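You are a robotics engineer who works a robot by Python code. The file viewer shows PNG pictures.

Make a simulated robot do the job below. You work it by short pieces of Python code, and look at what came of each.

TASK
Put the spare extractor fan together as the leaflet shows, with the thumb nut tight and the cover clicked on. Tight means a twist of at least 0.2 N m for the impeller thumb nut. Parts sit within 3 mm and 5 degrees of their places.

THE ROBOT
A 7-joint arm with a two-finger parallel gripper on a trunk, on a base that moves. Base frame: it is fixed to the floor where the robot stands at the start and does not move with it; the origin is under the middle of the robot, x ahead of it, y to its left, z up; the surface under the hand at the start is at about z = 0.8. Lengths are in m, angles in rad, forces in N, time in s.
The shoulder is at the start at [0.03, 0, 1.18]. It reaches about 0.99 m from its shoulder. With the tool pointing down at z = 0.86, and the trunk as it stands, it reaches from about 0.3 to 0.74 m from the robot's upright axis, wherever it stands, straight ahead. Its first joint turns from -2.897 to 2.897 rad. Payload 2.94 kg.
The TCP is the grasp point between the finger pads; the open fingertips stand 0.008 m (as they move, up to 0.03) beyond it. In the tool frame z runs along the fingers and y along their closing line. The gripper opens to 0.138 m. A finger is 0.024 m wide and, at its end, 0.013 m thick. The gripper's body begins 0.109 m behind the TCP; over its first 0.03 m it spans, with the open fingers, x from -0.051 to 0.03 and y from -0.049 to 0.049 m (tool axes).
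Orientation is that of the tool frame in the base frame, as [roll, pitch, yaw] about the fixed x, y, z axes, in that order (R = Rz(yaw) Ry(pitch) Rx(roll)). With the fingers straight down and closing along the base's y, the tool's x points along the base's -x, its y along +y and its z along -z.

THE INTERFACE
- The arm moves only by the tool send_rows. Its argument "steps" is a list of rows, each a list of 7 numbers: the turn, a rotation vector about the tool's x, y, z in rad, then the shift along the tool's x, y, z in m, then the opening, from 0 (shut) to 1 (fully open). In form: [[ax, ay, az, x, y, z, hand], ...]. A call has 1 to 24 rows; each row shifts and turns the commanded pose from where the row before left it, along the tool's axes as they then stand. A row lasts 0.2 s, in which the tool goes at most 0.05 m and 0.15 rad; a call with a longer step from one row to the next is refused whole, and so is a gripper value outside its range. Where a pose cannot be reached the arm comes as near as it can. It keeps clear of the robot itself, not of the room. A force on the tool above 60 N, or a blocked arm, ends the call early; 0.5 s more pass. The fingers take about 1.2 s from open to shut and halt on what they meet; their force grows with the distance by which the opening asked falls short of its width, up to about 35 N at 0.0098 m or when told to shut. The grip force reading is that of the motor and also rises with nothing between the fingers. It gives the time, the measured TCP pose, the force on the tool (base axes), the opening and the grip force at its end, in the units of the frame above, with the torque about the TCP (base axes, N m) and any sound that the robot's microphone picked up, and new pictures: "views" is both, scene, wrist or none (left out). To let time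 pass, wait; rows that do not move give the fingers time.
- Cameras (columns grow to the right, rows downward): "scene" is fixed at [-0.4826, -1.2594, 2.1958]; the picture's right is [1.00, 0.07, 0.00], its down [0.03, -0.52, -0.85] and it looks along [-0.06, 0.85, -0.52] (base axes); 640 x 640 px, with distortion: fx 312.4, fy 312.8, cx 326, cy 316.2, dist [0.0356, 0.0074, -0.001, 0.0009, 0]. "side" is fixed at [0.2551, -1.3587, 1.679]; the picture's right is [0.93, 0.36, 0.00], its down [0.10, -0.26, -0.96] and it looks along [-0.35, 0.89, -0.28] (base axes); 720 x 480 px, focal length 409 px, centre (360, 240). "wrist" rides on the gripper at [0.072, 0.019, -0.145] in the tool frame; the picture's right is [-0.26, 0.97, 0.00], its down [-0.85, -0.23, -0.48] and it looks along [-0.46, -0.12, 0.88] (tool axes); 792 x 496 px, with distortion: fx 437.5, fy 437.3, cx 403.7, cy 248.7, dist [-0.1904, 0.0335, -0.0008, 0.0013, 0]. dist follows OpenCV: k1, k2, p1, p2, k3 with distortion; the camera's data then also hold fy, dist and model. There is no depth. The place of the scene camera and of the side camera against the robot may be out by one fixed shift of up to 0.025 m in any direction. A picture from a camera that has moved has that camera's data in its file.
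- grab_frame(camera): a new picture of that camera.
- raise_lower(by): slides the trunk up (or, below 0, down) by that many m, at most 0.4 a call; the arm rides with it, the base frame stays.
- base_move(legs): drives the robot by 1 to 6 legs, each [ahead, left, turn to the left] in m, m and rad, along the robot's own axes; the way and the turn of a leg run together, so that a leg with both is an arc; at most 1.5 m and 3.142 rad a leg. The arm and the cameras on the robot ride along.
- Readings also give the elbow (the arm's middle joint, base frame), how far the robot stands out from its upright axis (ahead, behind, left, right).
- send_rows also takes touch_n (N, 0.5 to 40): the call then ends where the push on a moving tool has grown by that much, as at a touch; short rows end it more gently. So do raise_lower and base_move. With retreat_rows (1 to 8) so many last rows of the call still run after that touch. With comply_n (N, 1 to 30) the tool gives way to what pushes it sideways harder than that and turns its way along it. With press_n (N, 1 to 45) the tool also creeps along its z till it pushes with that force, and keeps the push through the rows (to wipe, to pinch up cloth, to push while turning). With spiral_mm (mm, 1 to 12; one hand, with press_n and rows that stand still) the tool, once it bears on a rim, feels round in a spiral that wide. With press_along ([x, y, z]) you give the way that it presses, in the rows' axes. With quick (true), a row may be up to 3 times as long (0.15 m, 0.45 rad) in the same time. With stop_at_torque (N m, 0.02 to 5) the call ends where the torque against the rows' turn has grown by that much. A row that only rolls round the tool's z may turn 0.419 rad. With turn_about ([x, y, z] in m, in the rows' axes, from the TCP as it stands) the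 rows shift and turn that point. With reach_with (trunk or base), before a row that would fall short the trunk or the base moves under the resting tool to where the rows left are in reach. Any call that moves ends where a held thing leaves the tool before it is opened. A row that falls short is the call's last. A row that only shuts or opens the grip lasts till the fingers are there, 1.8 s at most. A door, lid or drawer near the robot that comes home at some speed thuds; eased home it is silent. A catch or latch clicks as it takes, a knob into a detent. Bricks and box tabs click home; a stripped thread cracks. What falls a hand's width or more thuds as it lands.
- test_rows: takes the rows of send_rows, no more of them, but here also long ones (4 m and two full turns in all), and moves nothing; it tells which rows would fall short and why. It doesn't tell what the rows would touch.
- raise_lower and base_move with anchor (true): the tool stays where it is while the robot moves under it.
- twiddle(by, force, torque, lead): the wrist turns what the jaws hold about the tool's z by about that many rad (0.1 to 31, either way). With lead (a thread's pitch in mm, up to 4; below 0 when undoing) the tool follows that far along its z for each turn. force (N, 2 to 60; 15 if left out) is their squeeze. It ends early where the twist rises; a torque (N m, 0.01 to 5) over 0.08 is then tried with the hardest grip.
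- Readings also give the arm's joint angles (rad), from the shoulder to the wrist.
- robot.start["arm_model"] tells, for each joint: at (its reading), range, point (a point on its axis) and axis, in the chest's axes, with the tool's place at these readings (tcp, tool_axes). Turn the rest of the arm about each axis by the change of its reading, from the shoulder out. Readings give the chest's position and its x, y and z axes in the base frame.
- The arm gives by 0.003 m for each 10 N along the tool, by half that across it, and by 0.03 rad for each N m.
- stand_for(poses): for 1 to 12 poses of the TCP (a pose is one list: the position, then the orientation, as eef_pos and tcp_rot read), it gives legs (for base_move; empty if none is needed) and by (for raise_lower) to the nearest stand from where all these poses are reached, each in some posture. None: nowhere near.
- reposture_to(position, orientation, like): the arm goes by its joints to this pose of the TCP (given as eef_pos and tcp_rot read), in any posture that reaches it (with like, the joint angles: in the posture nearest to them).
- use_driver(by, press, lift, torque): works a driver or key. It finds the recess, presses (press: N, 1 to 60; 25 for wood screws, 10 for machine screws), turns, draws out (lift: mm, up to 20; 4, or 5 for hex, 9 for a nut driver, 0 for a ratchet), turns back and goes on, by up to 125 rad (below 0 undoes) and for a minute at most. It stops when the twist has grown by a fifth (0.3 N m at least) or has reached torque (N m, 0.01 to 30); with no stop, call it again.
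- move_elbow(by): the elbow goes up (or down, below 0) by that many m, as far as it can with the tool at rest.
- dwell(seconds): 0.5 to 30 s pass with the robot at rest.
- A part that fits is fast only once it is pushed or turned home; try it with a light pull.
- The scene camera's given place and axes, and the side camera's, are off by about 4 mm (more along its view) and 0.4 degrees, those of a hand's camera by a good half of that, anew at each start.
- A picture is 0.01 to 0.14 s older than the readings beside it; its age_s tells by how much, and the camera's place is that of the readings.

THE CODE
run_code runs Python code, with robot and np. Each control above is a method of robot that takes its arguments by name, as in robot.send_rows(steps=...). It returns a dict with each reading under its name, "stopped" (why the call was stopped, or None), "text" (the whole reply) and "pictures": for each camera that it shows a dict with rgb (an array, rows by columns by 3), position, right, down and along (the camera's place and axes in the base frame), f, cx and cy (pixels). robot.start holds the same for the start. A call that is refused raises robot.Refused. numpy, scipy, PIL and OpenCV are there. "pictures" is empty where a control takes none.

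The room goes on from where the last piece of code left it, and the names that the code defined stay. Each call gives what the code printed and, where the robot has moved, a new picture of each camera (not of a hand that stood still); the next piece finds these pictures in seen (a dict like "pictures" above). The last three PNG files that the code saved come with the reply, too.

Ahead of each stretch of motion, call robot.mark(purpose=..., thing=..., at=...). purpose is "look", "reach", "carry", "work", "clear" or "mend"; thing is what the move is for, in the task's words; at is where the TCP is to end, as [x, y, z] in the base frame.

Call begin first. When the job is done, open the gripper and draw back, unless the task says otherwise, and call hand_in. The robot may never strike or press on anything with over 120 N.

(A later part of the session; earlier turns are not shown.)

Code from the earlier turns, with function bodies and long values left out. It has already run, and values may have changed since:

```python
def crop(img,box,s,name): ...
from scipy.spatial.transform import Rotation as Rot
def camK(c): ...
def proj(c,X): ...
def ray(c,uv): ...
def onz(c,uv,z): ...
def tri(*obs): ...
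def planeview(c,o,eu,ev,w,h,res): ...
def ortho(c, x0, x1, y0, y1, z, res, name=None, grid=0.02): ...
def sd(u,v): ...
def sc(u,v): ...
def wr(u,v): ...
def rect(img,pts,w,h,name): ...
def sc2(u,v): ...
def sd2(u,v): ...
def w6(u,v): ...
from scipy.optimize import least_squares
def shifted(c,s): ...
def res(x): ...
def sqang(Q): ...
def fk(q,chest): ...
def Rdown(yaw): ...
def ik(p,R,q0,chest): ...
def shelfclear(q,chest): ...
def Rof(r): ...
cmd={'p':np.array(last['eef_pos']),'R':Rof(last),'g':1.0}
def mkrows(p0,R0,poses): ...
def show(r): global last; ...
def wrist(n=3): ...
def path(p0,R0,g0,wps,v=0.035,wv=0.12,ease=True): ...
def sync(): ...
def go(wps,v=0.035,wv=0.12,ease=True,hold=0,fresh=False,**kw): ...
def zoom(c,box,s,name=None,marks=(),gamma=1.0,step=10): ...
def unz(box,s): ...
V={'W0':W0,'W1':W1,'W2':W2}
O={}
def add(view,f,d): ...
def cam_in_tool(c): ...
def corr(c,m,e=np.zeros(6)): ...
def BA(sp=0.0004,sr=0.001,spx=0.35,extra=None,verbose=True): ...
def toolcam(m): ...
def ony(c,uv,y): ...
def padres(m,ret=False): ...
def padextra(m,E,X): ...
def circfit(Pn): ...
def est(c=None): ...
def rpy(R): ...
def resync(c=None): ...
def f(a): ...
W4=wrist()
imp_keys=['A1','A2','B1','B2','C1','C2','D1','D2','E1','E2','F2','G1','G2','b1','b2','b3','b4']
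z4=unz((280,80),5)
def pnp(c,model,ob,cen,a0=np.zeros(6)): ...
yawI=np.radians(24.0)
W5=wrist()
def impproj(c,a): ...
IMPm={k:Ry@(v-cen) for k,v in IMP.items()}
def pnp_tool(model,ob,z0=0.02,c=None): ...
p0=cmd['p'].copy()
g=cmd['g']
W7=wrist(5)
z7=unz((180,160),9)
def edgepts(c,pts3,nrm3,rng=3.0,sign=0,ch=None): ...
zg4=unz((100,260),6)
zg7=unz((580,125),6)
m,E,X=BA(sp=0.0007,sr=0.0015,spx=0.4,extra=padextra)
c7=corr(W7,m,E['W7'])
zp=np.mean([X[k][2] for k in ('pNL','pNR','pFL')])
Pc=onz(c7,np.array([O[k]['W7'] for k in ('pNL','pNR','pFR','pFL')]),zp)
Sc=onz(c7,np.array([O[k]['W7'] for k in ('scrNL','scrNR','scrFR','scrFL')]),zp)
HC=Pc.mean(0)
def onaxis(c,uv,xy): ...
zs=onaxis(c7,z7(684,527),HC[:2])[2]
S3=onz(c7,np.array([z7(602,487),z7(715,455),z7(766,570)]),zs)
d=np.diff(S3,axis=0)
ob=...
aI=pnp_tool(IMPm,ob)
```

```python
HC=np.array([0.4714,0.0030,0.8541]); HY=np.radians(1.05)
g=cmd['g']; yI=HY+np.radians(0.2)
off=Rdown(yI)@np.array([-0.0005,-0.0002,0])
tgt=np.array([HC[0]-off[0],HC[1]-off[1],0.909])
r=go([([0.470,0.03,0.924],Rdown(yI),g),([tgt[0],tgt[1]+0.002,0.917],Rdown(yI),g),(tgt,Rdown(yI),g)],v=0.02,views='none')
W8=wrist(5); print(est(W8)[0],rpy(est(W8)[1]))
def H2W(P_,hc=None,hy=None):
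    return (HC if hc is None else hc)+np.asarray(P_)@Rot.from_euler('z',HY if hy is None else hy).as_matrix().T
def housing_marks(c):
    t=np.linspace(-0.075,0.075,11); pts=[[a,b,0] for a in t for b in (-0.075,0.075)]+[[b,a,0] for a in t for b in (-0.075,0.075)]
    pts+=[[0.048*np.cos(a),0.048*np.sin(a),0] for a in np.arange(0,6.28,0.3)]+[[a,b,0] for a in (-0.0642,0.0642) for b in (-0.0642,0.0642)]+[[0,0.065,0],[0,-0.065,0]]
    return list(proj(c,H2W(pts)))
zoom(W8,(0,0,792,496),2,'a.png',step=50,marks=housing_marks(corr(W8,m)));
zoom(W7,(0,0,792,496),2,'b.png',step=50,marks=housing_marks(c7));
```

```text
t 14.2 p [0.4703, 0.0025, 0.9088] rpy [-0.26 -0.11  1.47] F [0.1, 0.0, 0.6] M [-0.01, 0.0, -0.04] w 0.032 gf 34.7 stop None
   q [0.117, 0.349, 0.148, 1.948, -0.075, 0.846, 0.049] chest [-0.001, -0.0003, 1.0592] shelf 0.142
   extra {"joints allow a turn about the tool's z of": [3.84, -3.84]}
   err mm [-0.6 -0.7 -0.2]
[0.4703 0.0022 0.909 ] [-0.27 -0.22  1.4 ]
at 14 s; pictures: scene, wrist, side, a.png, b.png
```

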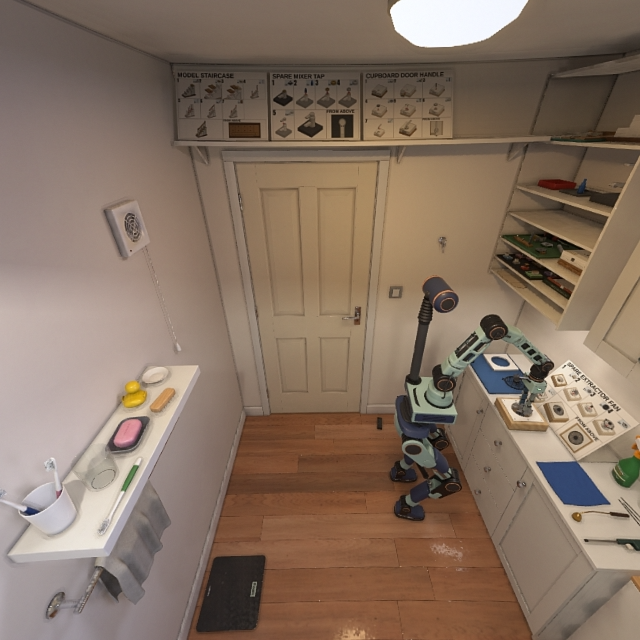

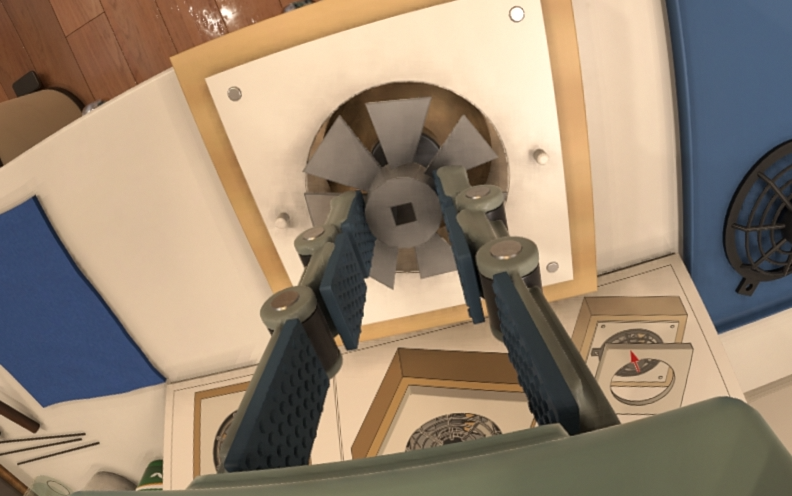

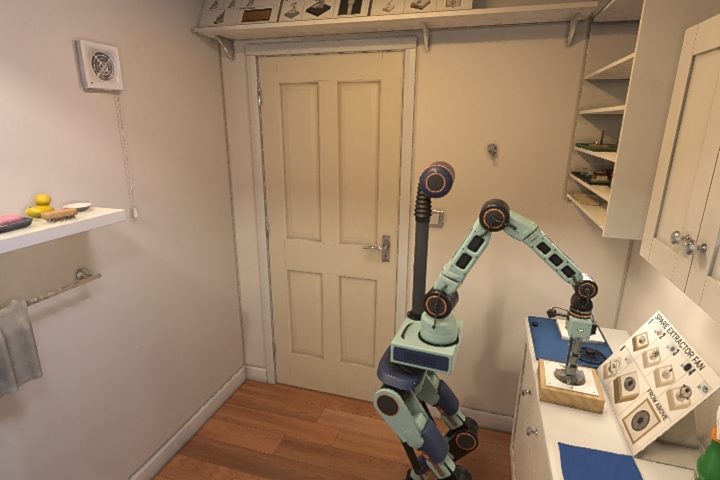

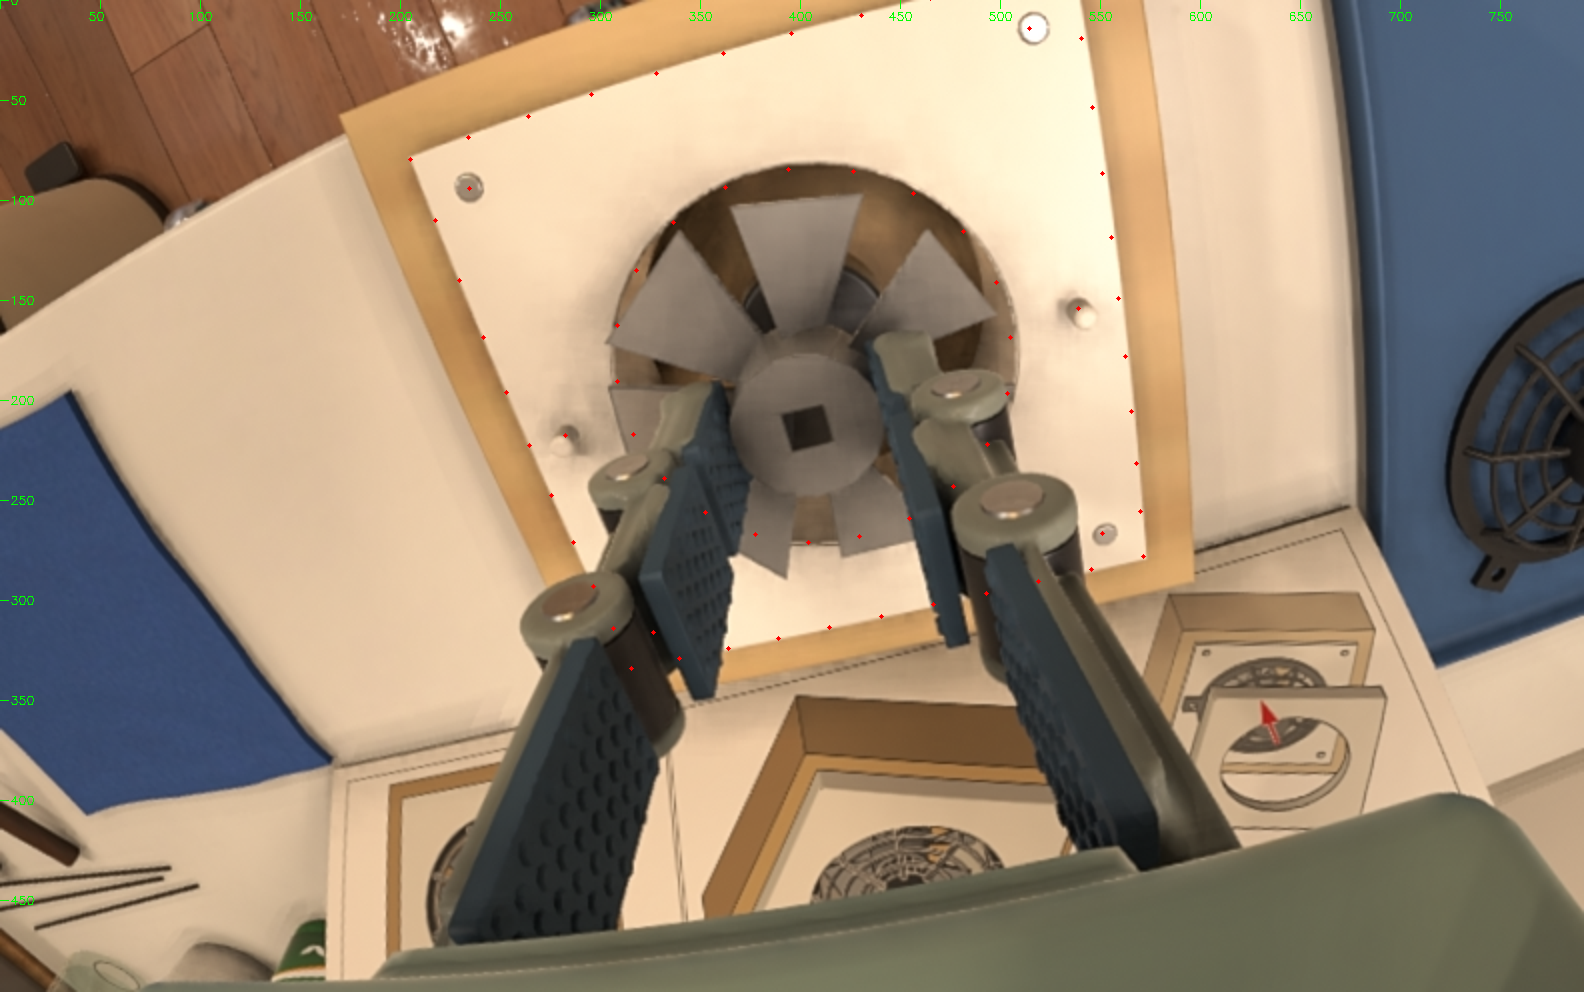

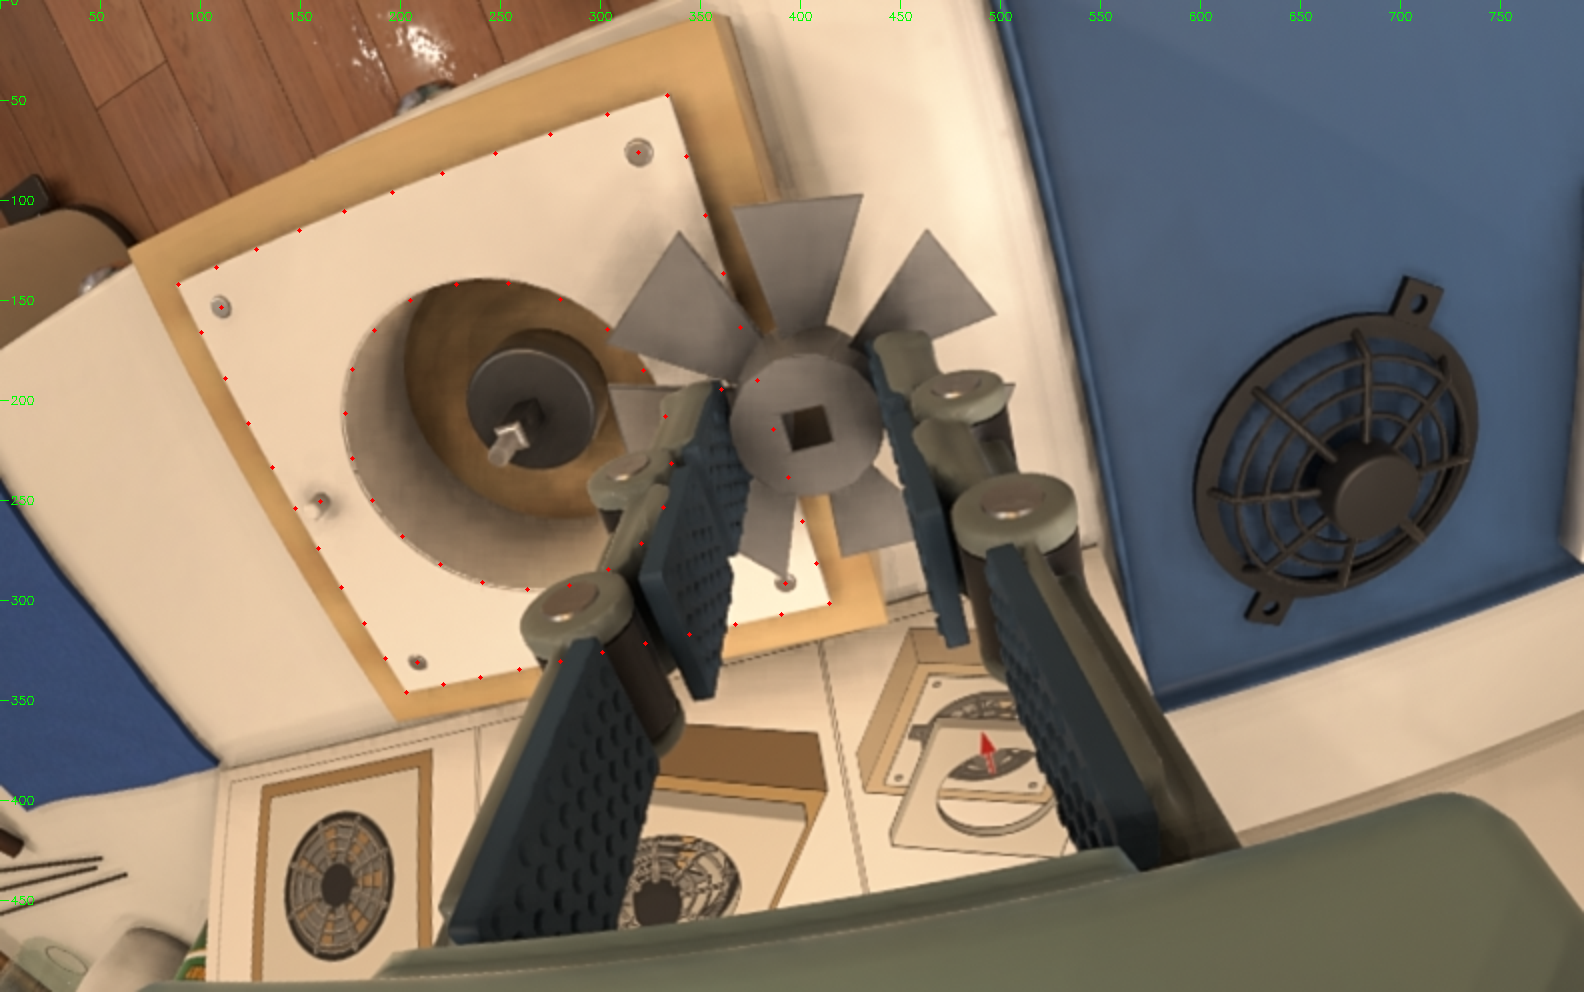

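```python
def housing_in_tool(c,verbose=True,name=None,rh=0.0492):
    """refine the camera pose on the plate's edges; gives the tool's pose in the housing model's world"""
    t=np.linspace(-0.07,0.07,36)
    Pm=[];Nm=[]
    for sgn in (-1,1):
        Pm+=[[a,sgn*0.0751,0] for a in t]; Nm+=[[0,sgn,0]]*len(t)
        Pm+=[[sgn*0.0751,a,0] for a in t]; Nm+=[[sgn,0,0]]*len(t)
    Pw=H2W(Pm); Nw=H2W(Nm)-HC
    e=np.zeros(6)
    for rng in (5,2.5):
        cc=corr(c,m,e)
        uv,sc_=edgepts(cc,Pw,Nw,rng=rng,sign=-1,ch=[0,0,1])
        # plate (white) inside, wood outside
        ins=proj(cc,Pw-0.003*Nw); out=proj(cc,Pw+0.004*Nw)
        def col(u): 
            u=np.clip(np.round(u).astype(int),0,[791,495]); return c['rgb'][u[:,1],u[:,0]].astype(float)
        ci,co=col(ins),col(out)
        ok=(sc_>4)&(ci[:,2]>140)&(co[:,0]-co[:,2]>55)&(co[:,0]>130)
        tt=proj(cc,Pw+0.001*np.cross(Nw,[0,0,1.]))-proj(cc,Pw); tt/=np.linalg.norm(tt,axis=1,keepdims=True); nn=np.stack([-tt[:,1],tt[:,0]],1)
        def f(e_): return np.r_[((proj(corr(c,m,e_),Pw[ok])-uv[ok])*nn[ok]).sum(1)/0.6,e_[:3]/0.001,e_[3:]/0.002]
        s_=least_squares(f,e,loss='soft_l1',x_scale=0.001); e=s_.x
    cc=corr(c,m,e); K,d,R,p=camK(cc); K,d,Rt_,pt_=camK(toolcam(m))
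    Rw=R.T@Rt_; pw=p-Rw@pt_
    if verbose: print('n',ok.sum(),'rms px',np.round(np.std(s_.fun[:-6])*0.6,2),'e',e*1000,'tool',pw,rpy(Rw))
    if name: zoom(c,(0,0,792,496),2,name,step=50,marks=list(uv[ok]))
    return pw,Rw,cc
pw,Rw,_=housing_in_tool(W7)
pw,Rw,c8=housing_in_tool(W8,name='a.png')
bot=pw+Rw@np.array([aI[0],aI[1],aI[2]+0.0215]); print('bore bottom - shaft',(bot-HC)*1000)
```

```text
n 104 rms px 0.1 e [-0.6565 -0.5253  0.6159  2.1436 -1.0202 -0.5375] tool [0.4635 0.0931 0.9274] [-0.32 -0.48  0.89]
n 109 rms px 0.09 e [-0.4716 -0.6166  1.1991  1.8771 -0.7454  1.4934] tool [0.4705 0.0015 0.9079] [-0.31 -0.42  1.42]
bore bottom - shaft [-0.084  -1.8778 10.8732]
at 14 s; pictures: a.png
```

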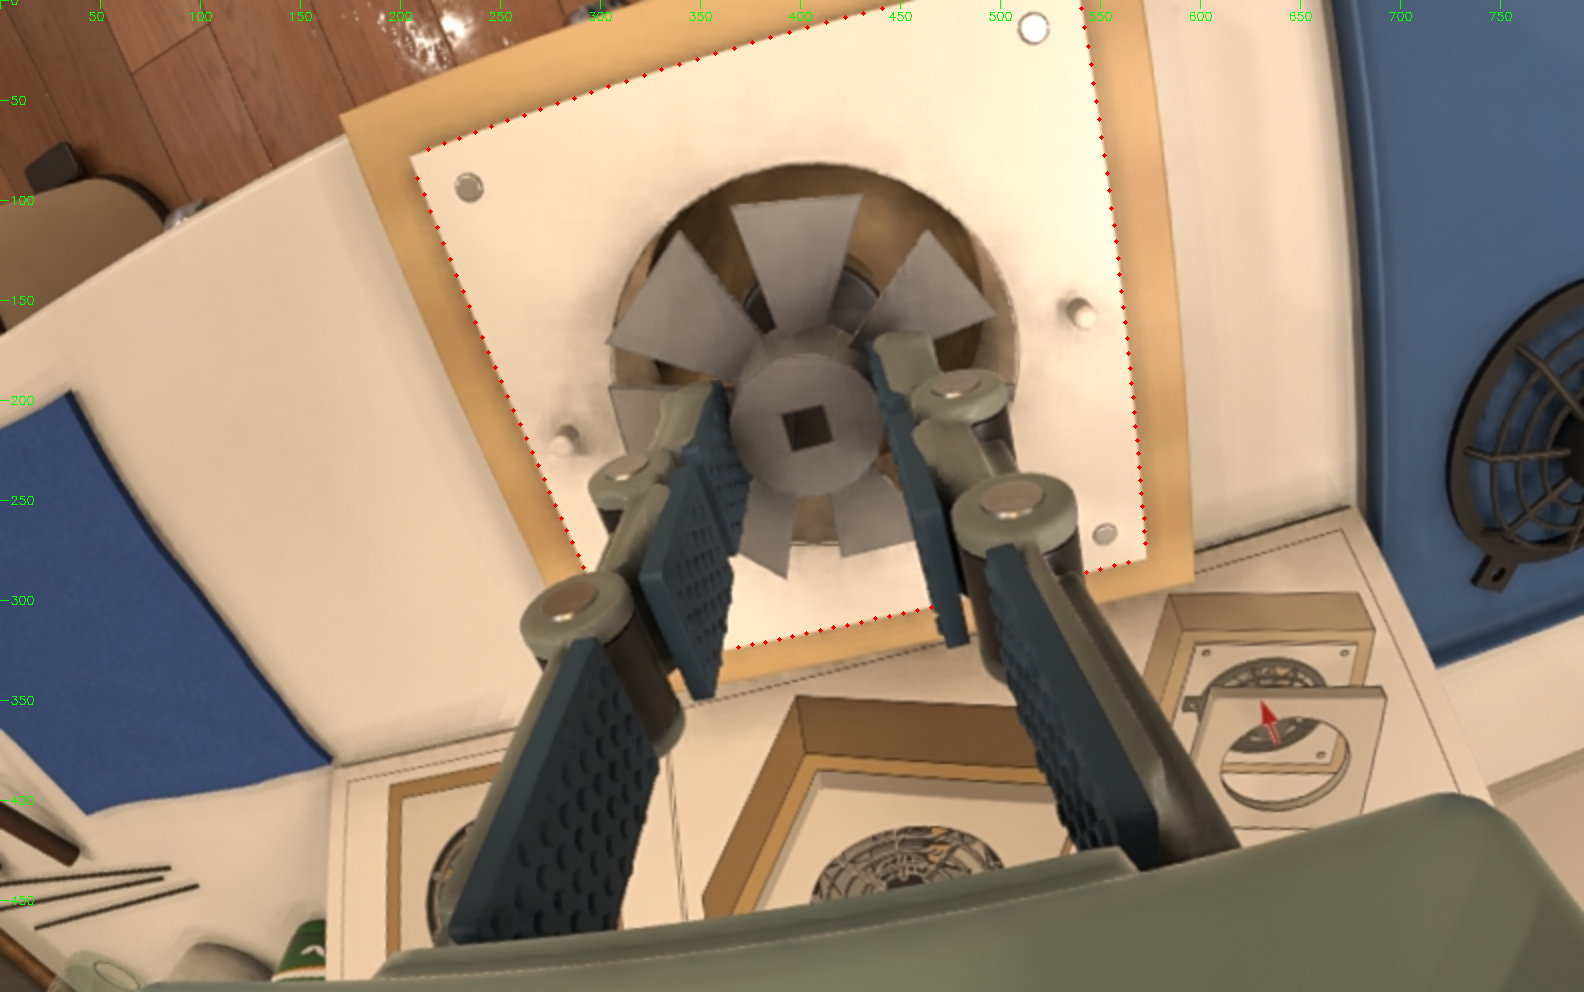

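```python
tgt=cmd['p']+np.array([0.0,0.0016,-0.003])
r=go([(tgt,cmd['R'],g)],v=0.002,ease=False,views='none')
W9=wrist(3); print(est(W9)[0],rpy(est(W9)[1]))
pw,Rw,c9=housing_in_tool(W9)
bot=pw+Rw@np.array([aI[0],aI[1],aI[2]+0.0215]); print('bore bottom - shaft',(bot-HC)*1000)
if np.linalg.norm((bot-HC)[:2])<0.0009:
    tgt=cmd['p'].copy(); tgt[:2]-=0.7*(bot-HC)[:2]
    t1=tgt.copy(); t1[2]-=0.003; t2=tgt.copy(); t2[2]=0.866
    r=go([(t1,cmd['R'],g),(t2,cmd['R'],g)],v=0.003,ease=False,views='none',touch_n=4)
    W10=wrist(3); pw,Rw,c10=housing_in_tool(W10)
    bot=pw+Rw@np.array([aI[0],aI[1],aI[2]+0.0215]); print('bore bottom - shaft',(bot-HC)*1000)
    zoom(W10,(280,80,540,320),5,'a.png',gamma=0.9);
```

```text
t 14.8 p [0.4692, 0.0038, 0.9069] rpy [-0.38 -0.17  1.41] F [0.1, -0.1, 0.1] M [0.03, -0.03, 0.03] w 0.032 gf 34.7 stop None
   q [0.113, 0.351, 0.148, 1.955, -0.077, 0.838, 0.054] chest [-0.0011, -0.0002, 1.0592] shelf 0.143
   extra {"joints allow a turn about the tool's z of": [3.84, -3.84]}
   err mm [-1.7 -1.   0.9]
[0.469  0.0033 0.9065] [-0.39 -0.23  1.38]
n 109 rms px 0.09 e [ 0.1612 -0.5133  0.9801  2.0554 -1.5071  0.5666] tool [0.4692 0.0032 0.9052] [-0.38 -0.42  1.43]
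bore bottom - shaft [-1.3387 -0.2997  8.1404]
at 15 s; pictures: scene, wrist, side
```

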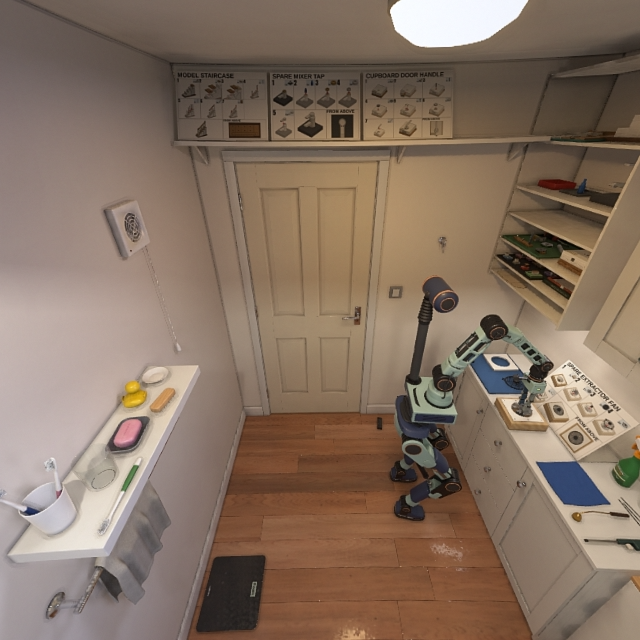

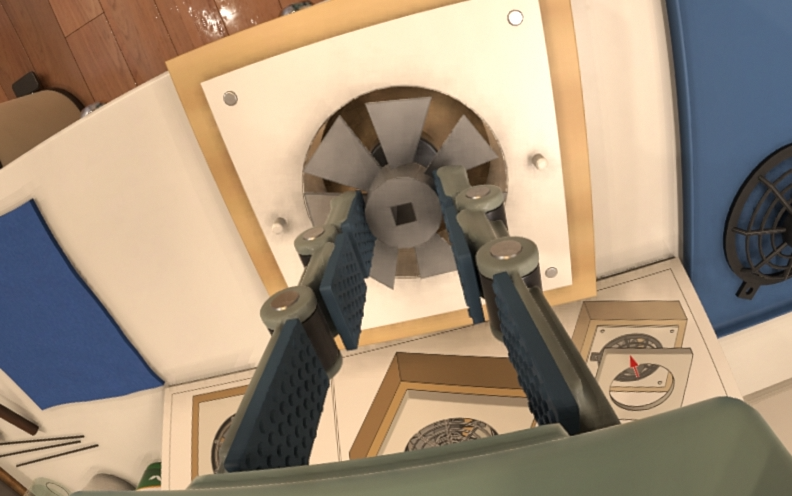

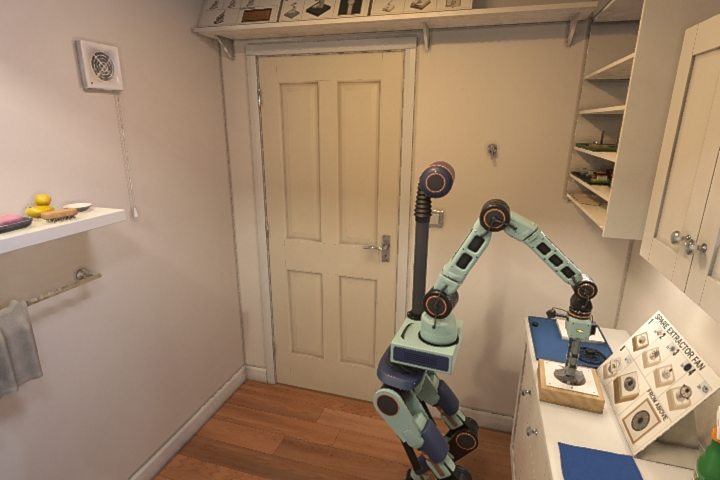

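```python
t0=cmd['p']+np.array([0.0013,0.0002,-0.0007]); t2=t0.copy(); t2[2]=0.866
r=go([(t0,cmd['R'],g),(t2,cmd['R'],g)],v=0.0025,ease=False,views='none',touch_n=4)
W10=wrist(3); pw,Rw,c10=housing_in_tool(W10)
bot=pw+Rw@np.array([aI[0],aI[1],aI[2]+0.0215]); print('bore bottom - shaft',(bot-HC)*1000)
zoom(W10,(280,80,540,320),5,'a.png',gamma=0.9);
```

```text
t 18.7 p [0.4718, 0.0053, 0.8718] rpy [ 0.03 -0.06  1.35] F [0.1, -0.1, 0.2] M [-0.04, -0.01, 0.0] w 0.032 gf 34.8 stop stopped in row 17: the force on the tool changed by as much as was asked; the commanded pose now lies on the row's line, as far along as the tool got
   q [0.147, 0.417, 0.187, 1.976, -0.11, 0.754, 0.08] chest [-0.0011, -0.0002, 1.0589] shelf 0.16
   extra {"joints allow a turn about the tool's z of": [3.84, -3.84], 'stopped in row 17': "the force on the tool changed by as much as was asked; the commanded pose now lies on the row's line, as far along as the tool got"}
n 107 rms px 0.09 e [-0.412   0.3395  0.4301  4.3312 -0.0003  0.6642] tool [0.471  0.0034 0.8708] [ 0.04 -0.45  1.4 ]
bore bottom - shaft [  0.44     0.2801 -26.1921]
at 19 s; pictures: scene, wrist, side, a.png
```

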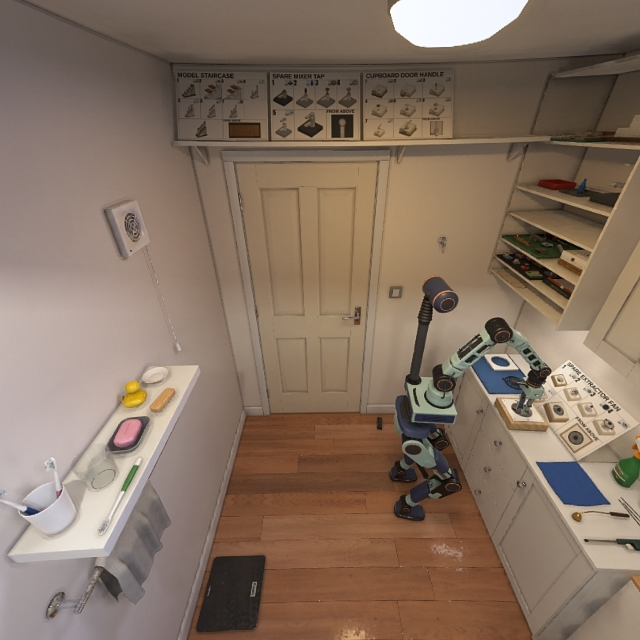

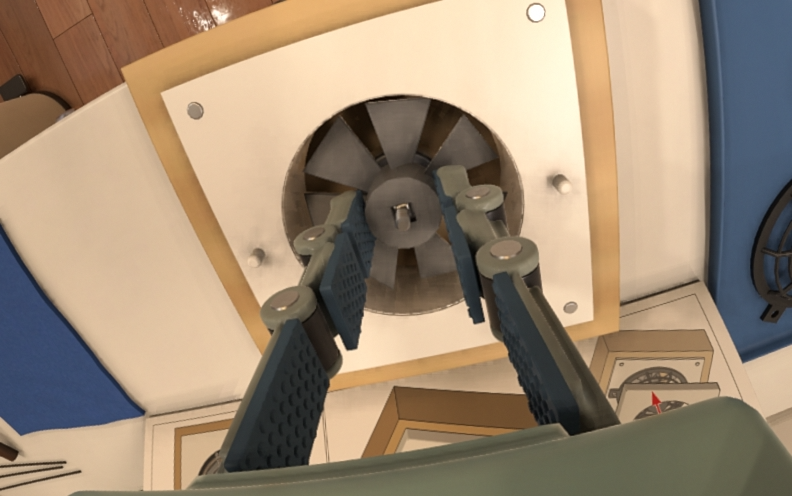

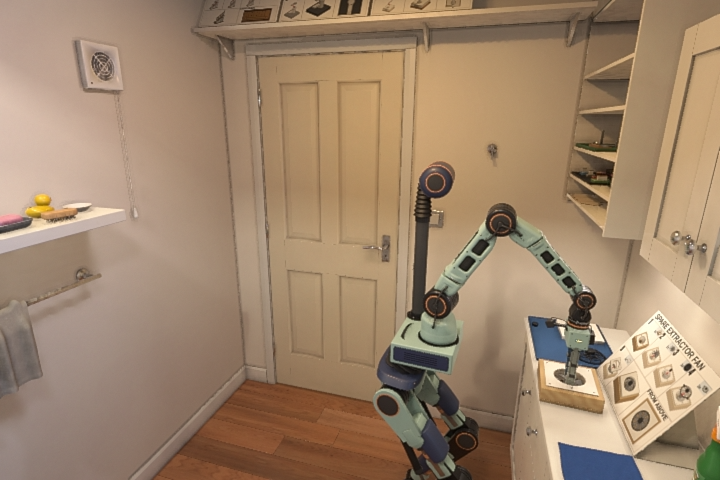

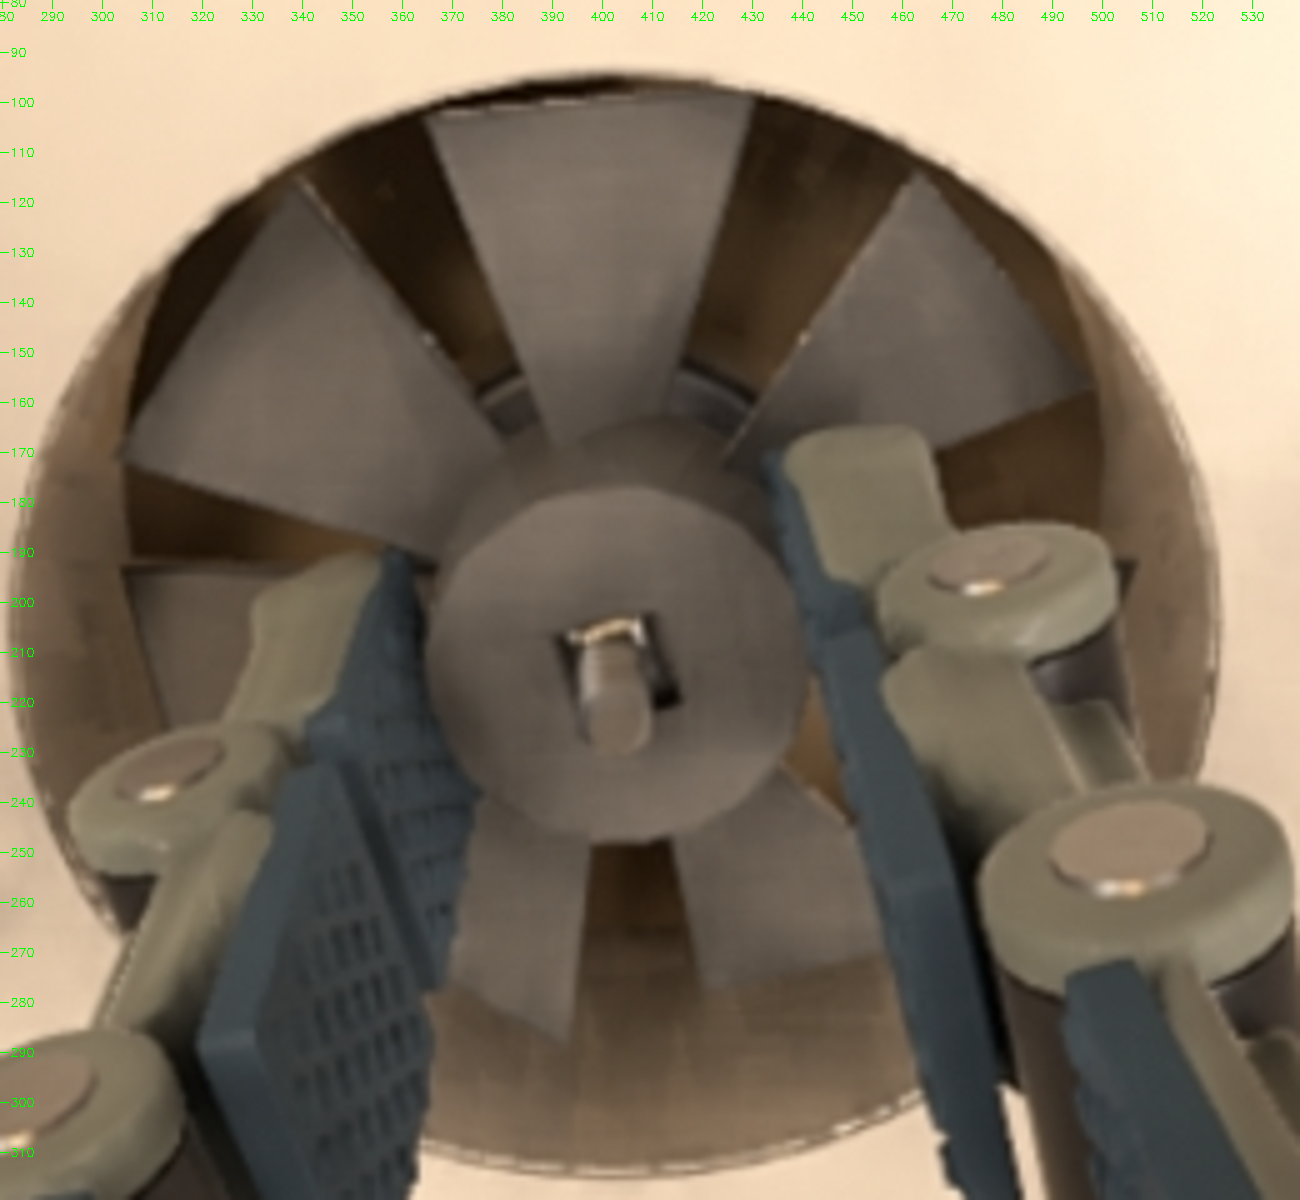

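```python
robot.mark(purpose='work',thing='impeller',at=[0.4714,0.004,0.870])
r=show(robot.send_rows(steps=[[0,0,0,0,0,0,g]]*4,press_n=10)); print(r['text'].split('clock')[0]); sync()
W11=wrist(3); pw,Rw,c11=housing_in_tool(W11)
bot=pw+Rw@np.array([aI[0],aI[1],aI[2]+0.0215]); print('bore bottom - shaft',(bot-HC)*1000)
zoom(W11,(280,80,540,320),5,'a.png',gamma=0.9);
```

```text
t 19.7 p [0.4718, 0.0053, 0.8718] rpy [ 0.03 -0.06  1.35] F [-0.8, -0.7, 9.9] M [-0.04, 0.07, 0.04] w 0.032 gf 34.5 stop None
   q [0.147, 0.421, 0.187, 1.974, -0.112, 0.754, 0.08] chest [-0.0005, 0.0005, 1.0596] shelf 0.159
   extra {'mean force': [-0.69, 0.03, 8.28], "joints allow a turn about the tool's z of": [3.84, -3.84]}

n 107 rms px 0.09 e [-0.4392  0.2615  0.4422  4.3334 -0.0137  0.6217] tool [0.471  0.0034 0.8708] [ 0.01 -0.47  1.4 ]
bore bottom - shaft [  0.4267   0.2807 -26.2097]
at 20 s; pictures: scene, wrist, side, a.png
```

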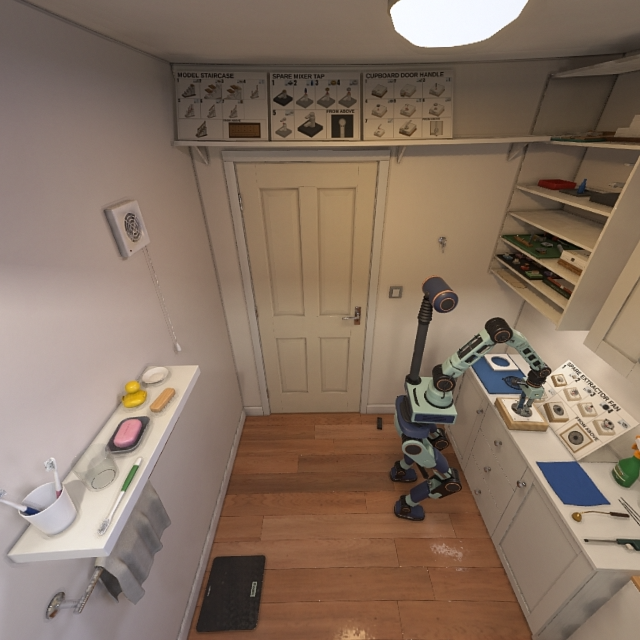

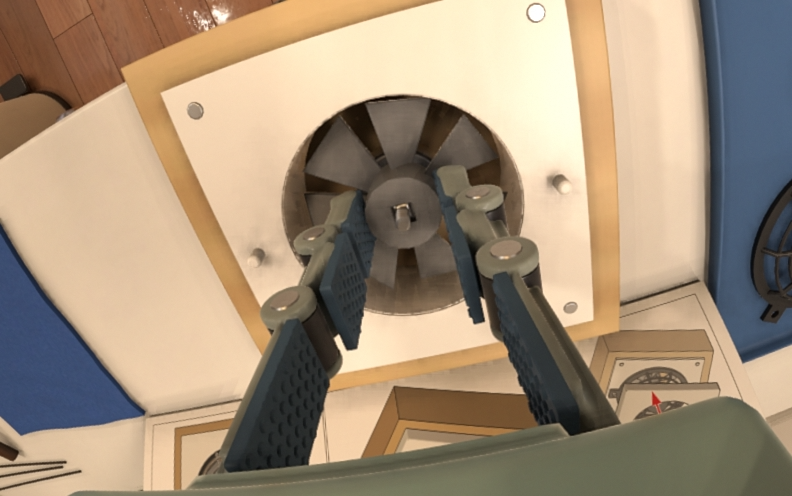

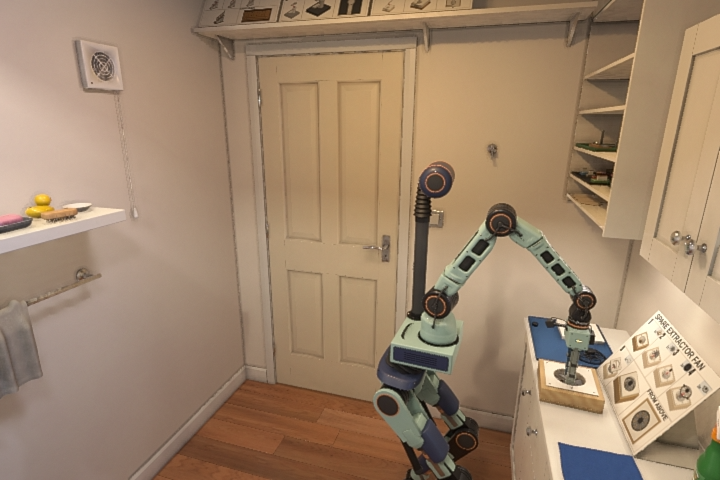

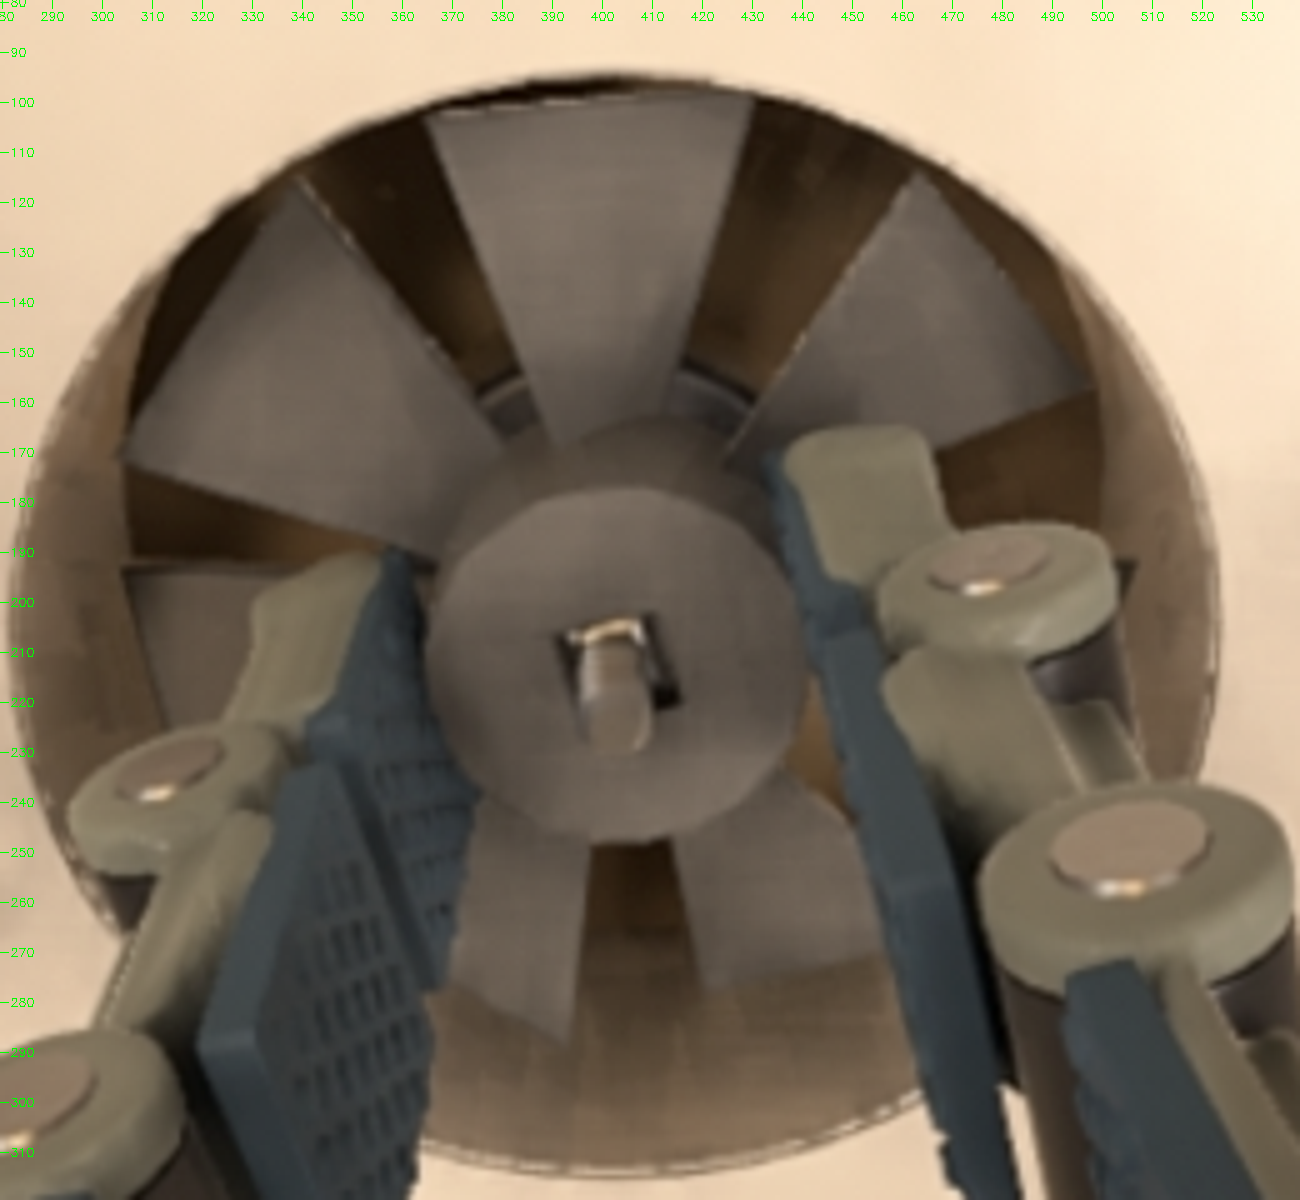

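```python
robot.mark(purpose='clear',thing='impeller',at=[0.471,0.004,0.905])
r=show(robot.send_rows(steps=[[0,0,0,0,0,-0.0025,0.25],[0,0,0,0,0,0,0.335]])); cmd['g']=0.335
W12=wrist(3); resync(W12)
p0=cmd['p'].copy()
robot.mark(purpose='reach',thing='thumb nut',at=[0.377,0.458,0.838])
r=go([([p0[0],p0[1],0.900],Rdown(HY),0.335),([0.462,0.04,0.918],Rdown(0.04),0.35),([0.40,0.36,0.905],Rdown(0.2),0.38),([0.377,0.458,0.872],Rdown(0.2),0.38)],v=0.036,views='none')
W13=wrist(5); print(est(W13)[0],rpy(est(W13)[1]))
zoom(W13,(330,120,480,270),7,'a.png',gamma=0.5,marks=[proj(corr(W13,m),X['nut'])]);
zoom(W5,(520,65,640,185),8,'b.png',gamma=0.5,marks=[proj(corr(W5,m),X['nut'])]);
zoom(W12,(280,80,540,320),4,'c.png',gamma=0.9);
```

```text
t 20.4 p [0.4707, 0.0049, 0.8704] rpy [ 0.03 -0.06  1.35] F [0.4, 0.3, 0.4] M [0.03, -0.02, 0.0] w 0.0463 gf 0.1 stop None
   q [0.145, 0.421, 0.185, 1.976, -0.112, 0.75, 0.082] chest [-0.0, 0.0005, 1.0595] shelf 0.16
   extra {"joints allow a turn about the tool's z of": [3.84, -3.84]}
est [0.4706 0.0043 0.8702] [-0.03 -0.14  1.39]
t 24.2 p [0.3792, 0.4576, 0.8707] rpy [-0.26 -0.17 11.26] F [0.1, 0.3, 0.5] M [0.02, 0.02, 0.02] w 0.0522 gf 0.2 stop None
   q [-0.723, 0.749, 0.312, 1.422, -0.255, 1.012, 0.894] chest [0.0001, 0.0005, 1.0594] shelf 0.184
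   extra {"joints allow a turn about the tool's z of": [2.793, -4.363]}
   err mm [ 2.2 -0.4 -1.3]
[0.3791 0.4579 0.8709] [-0.28 -0.16 11.27]
at 24 s; pictures: scene, wrist, side, a.png, b.png, c.png
```

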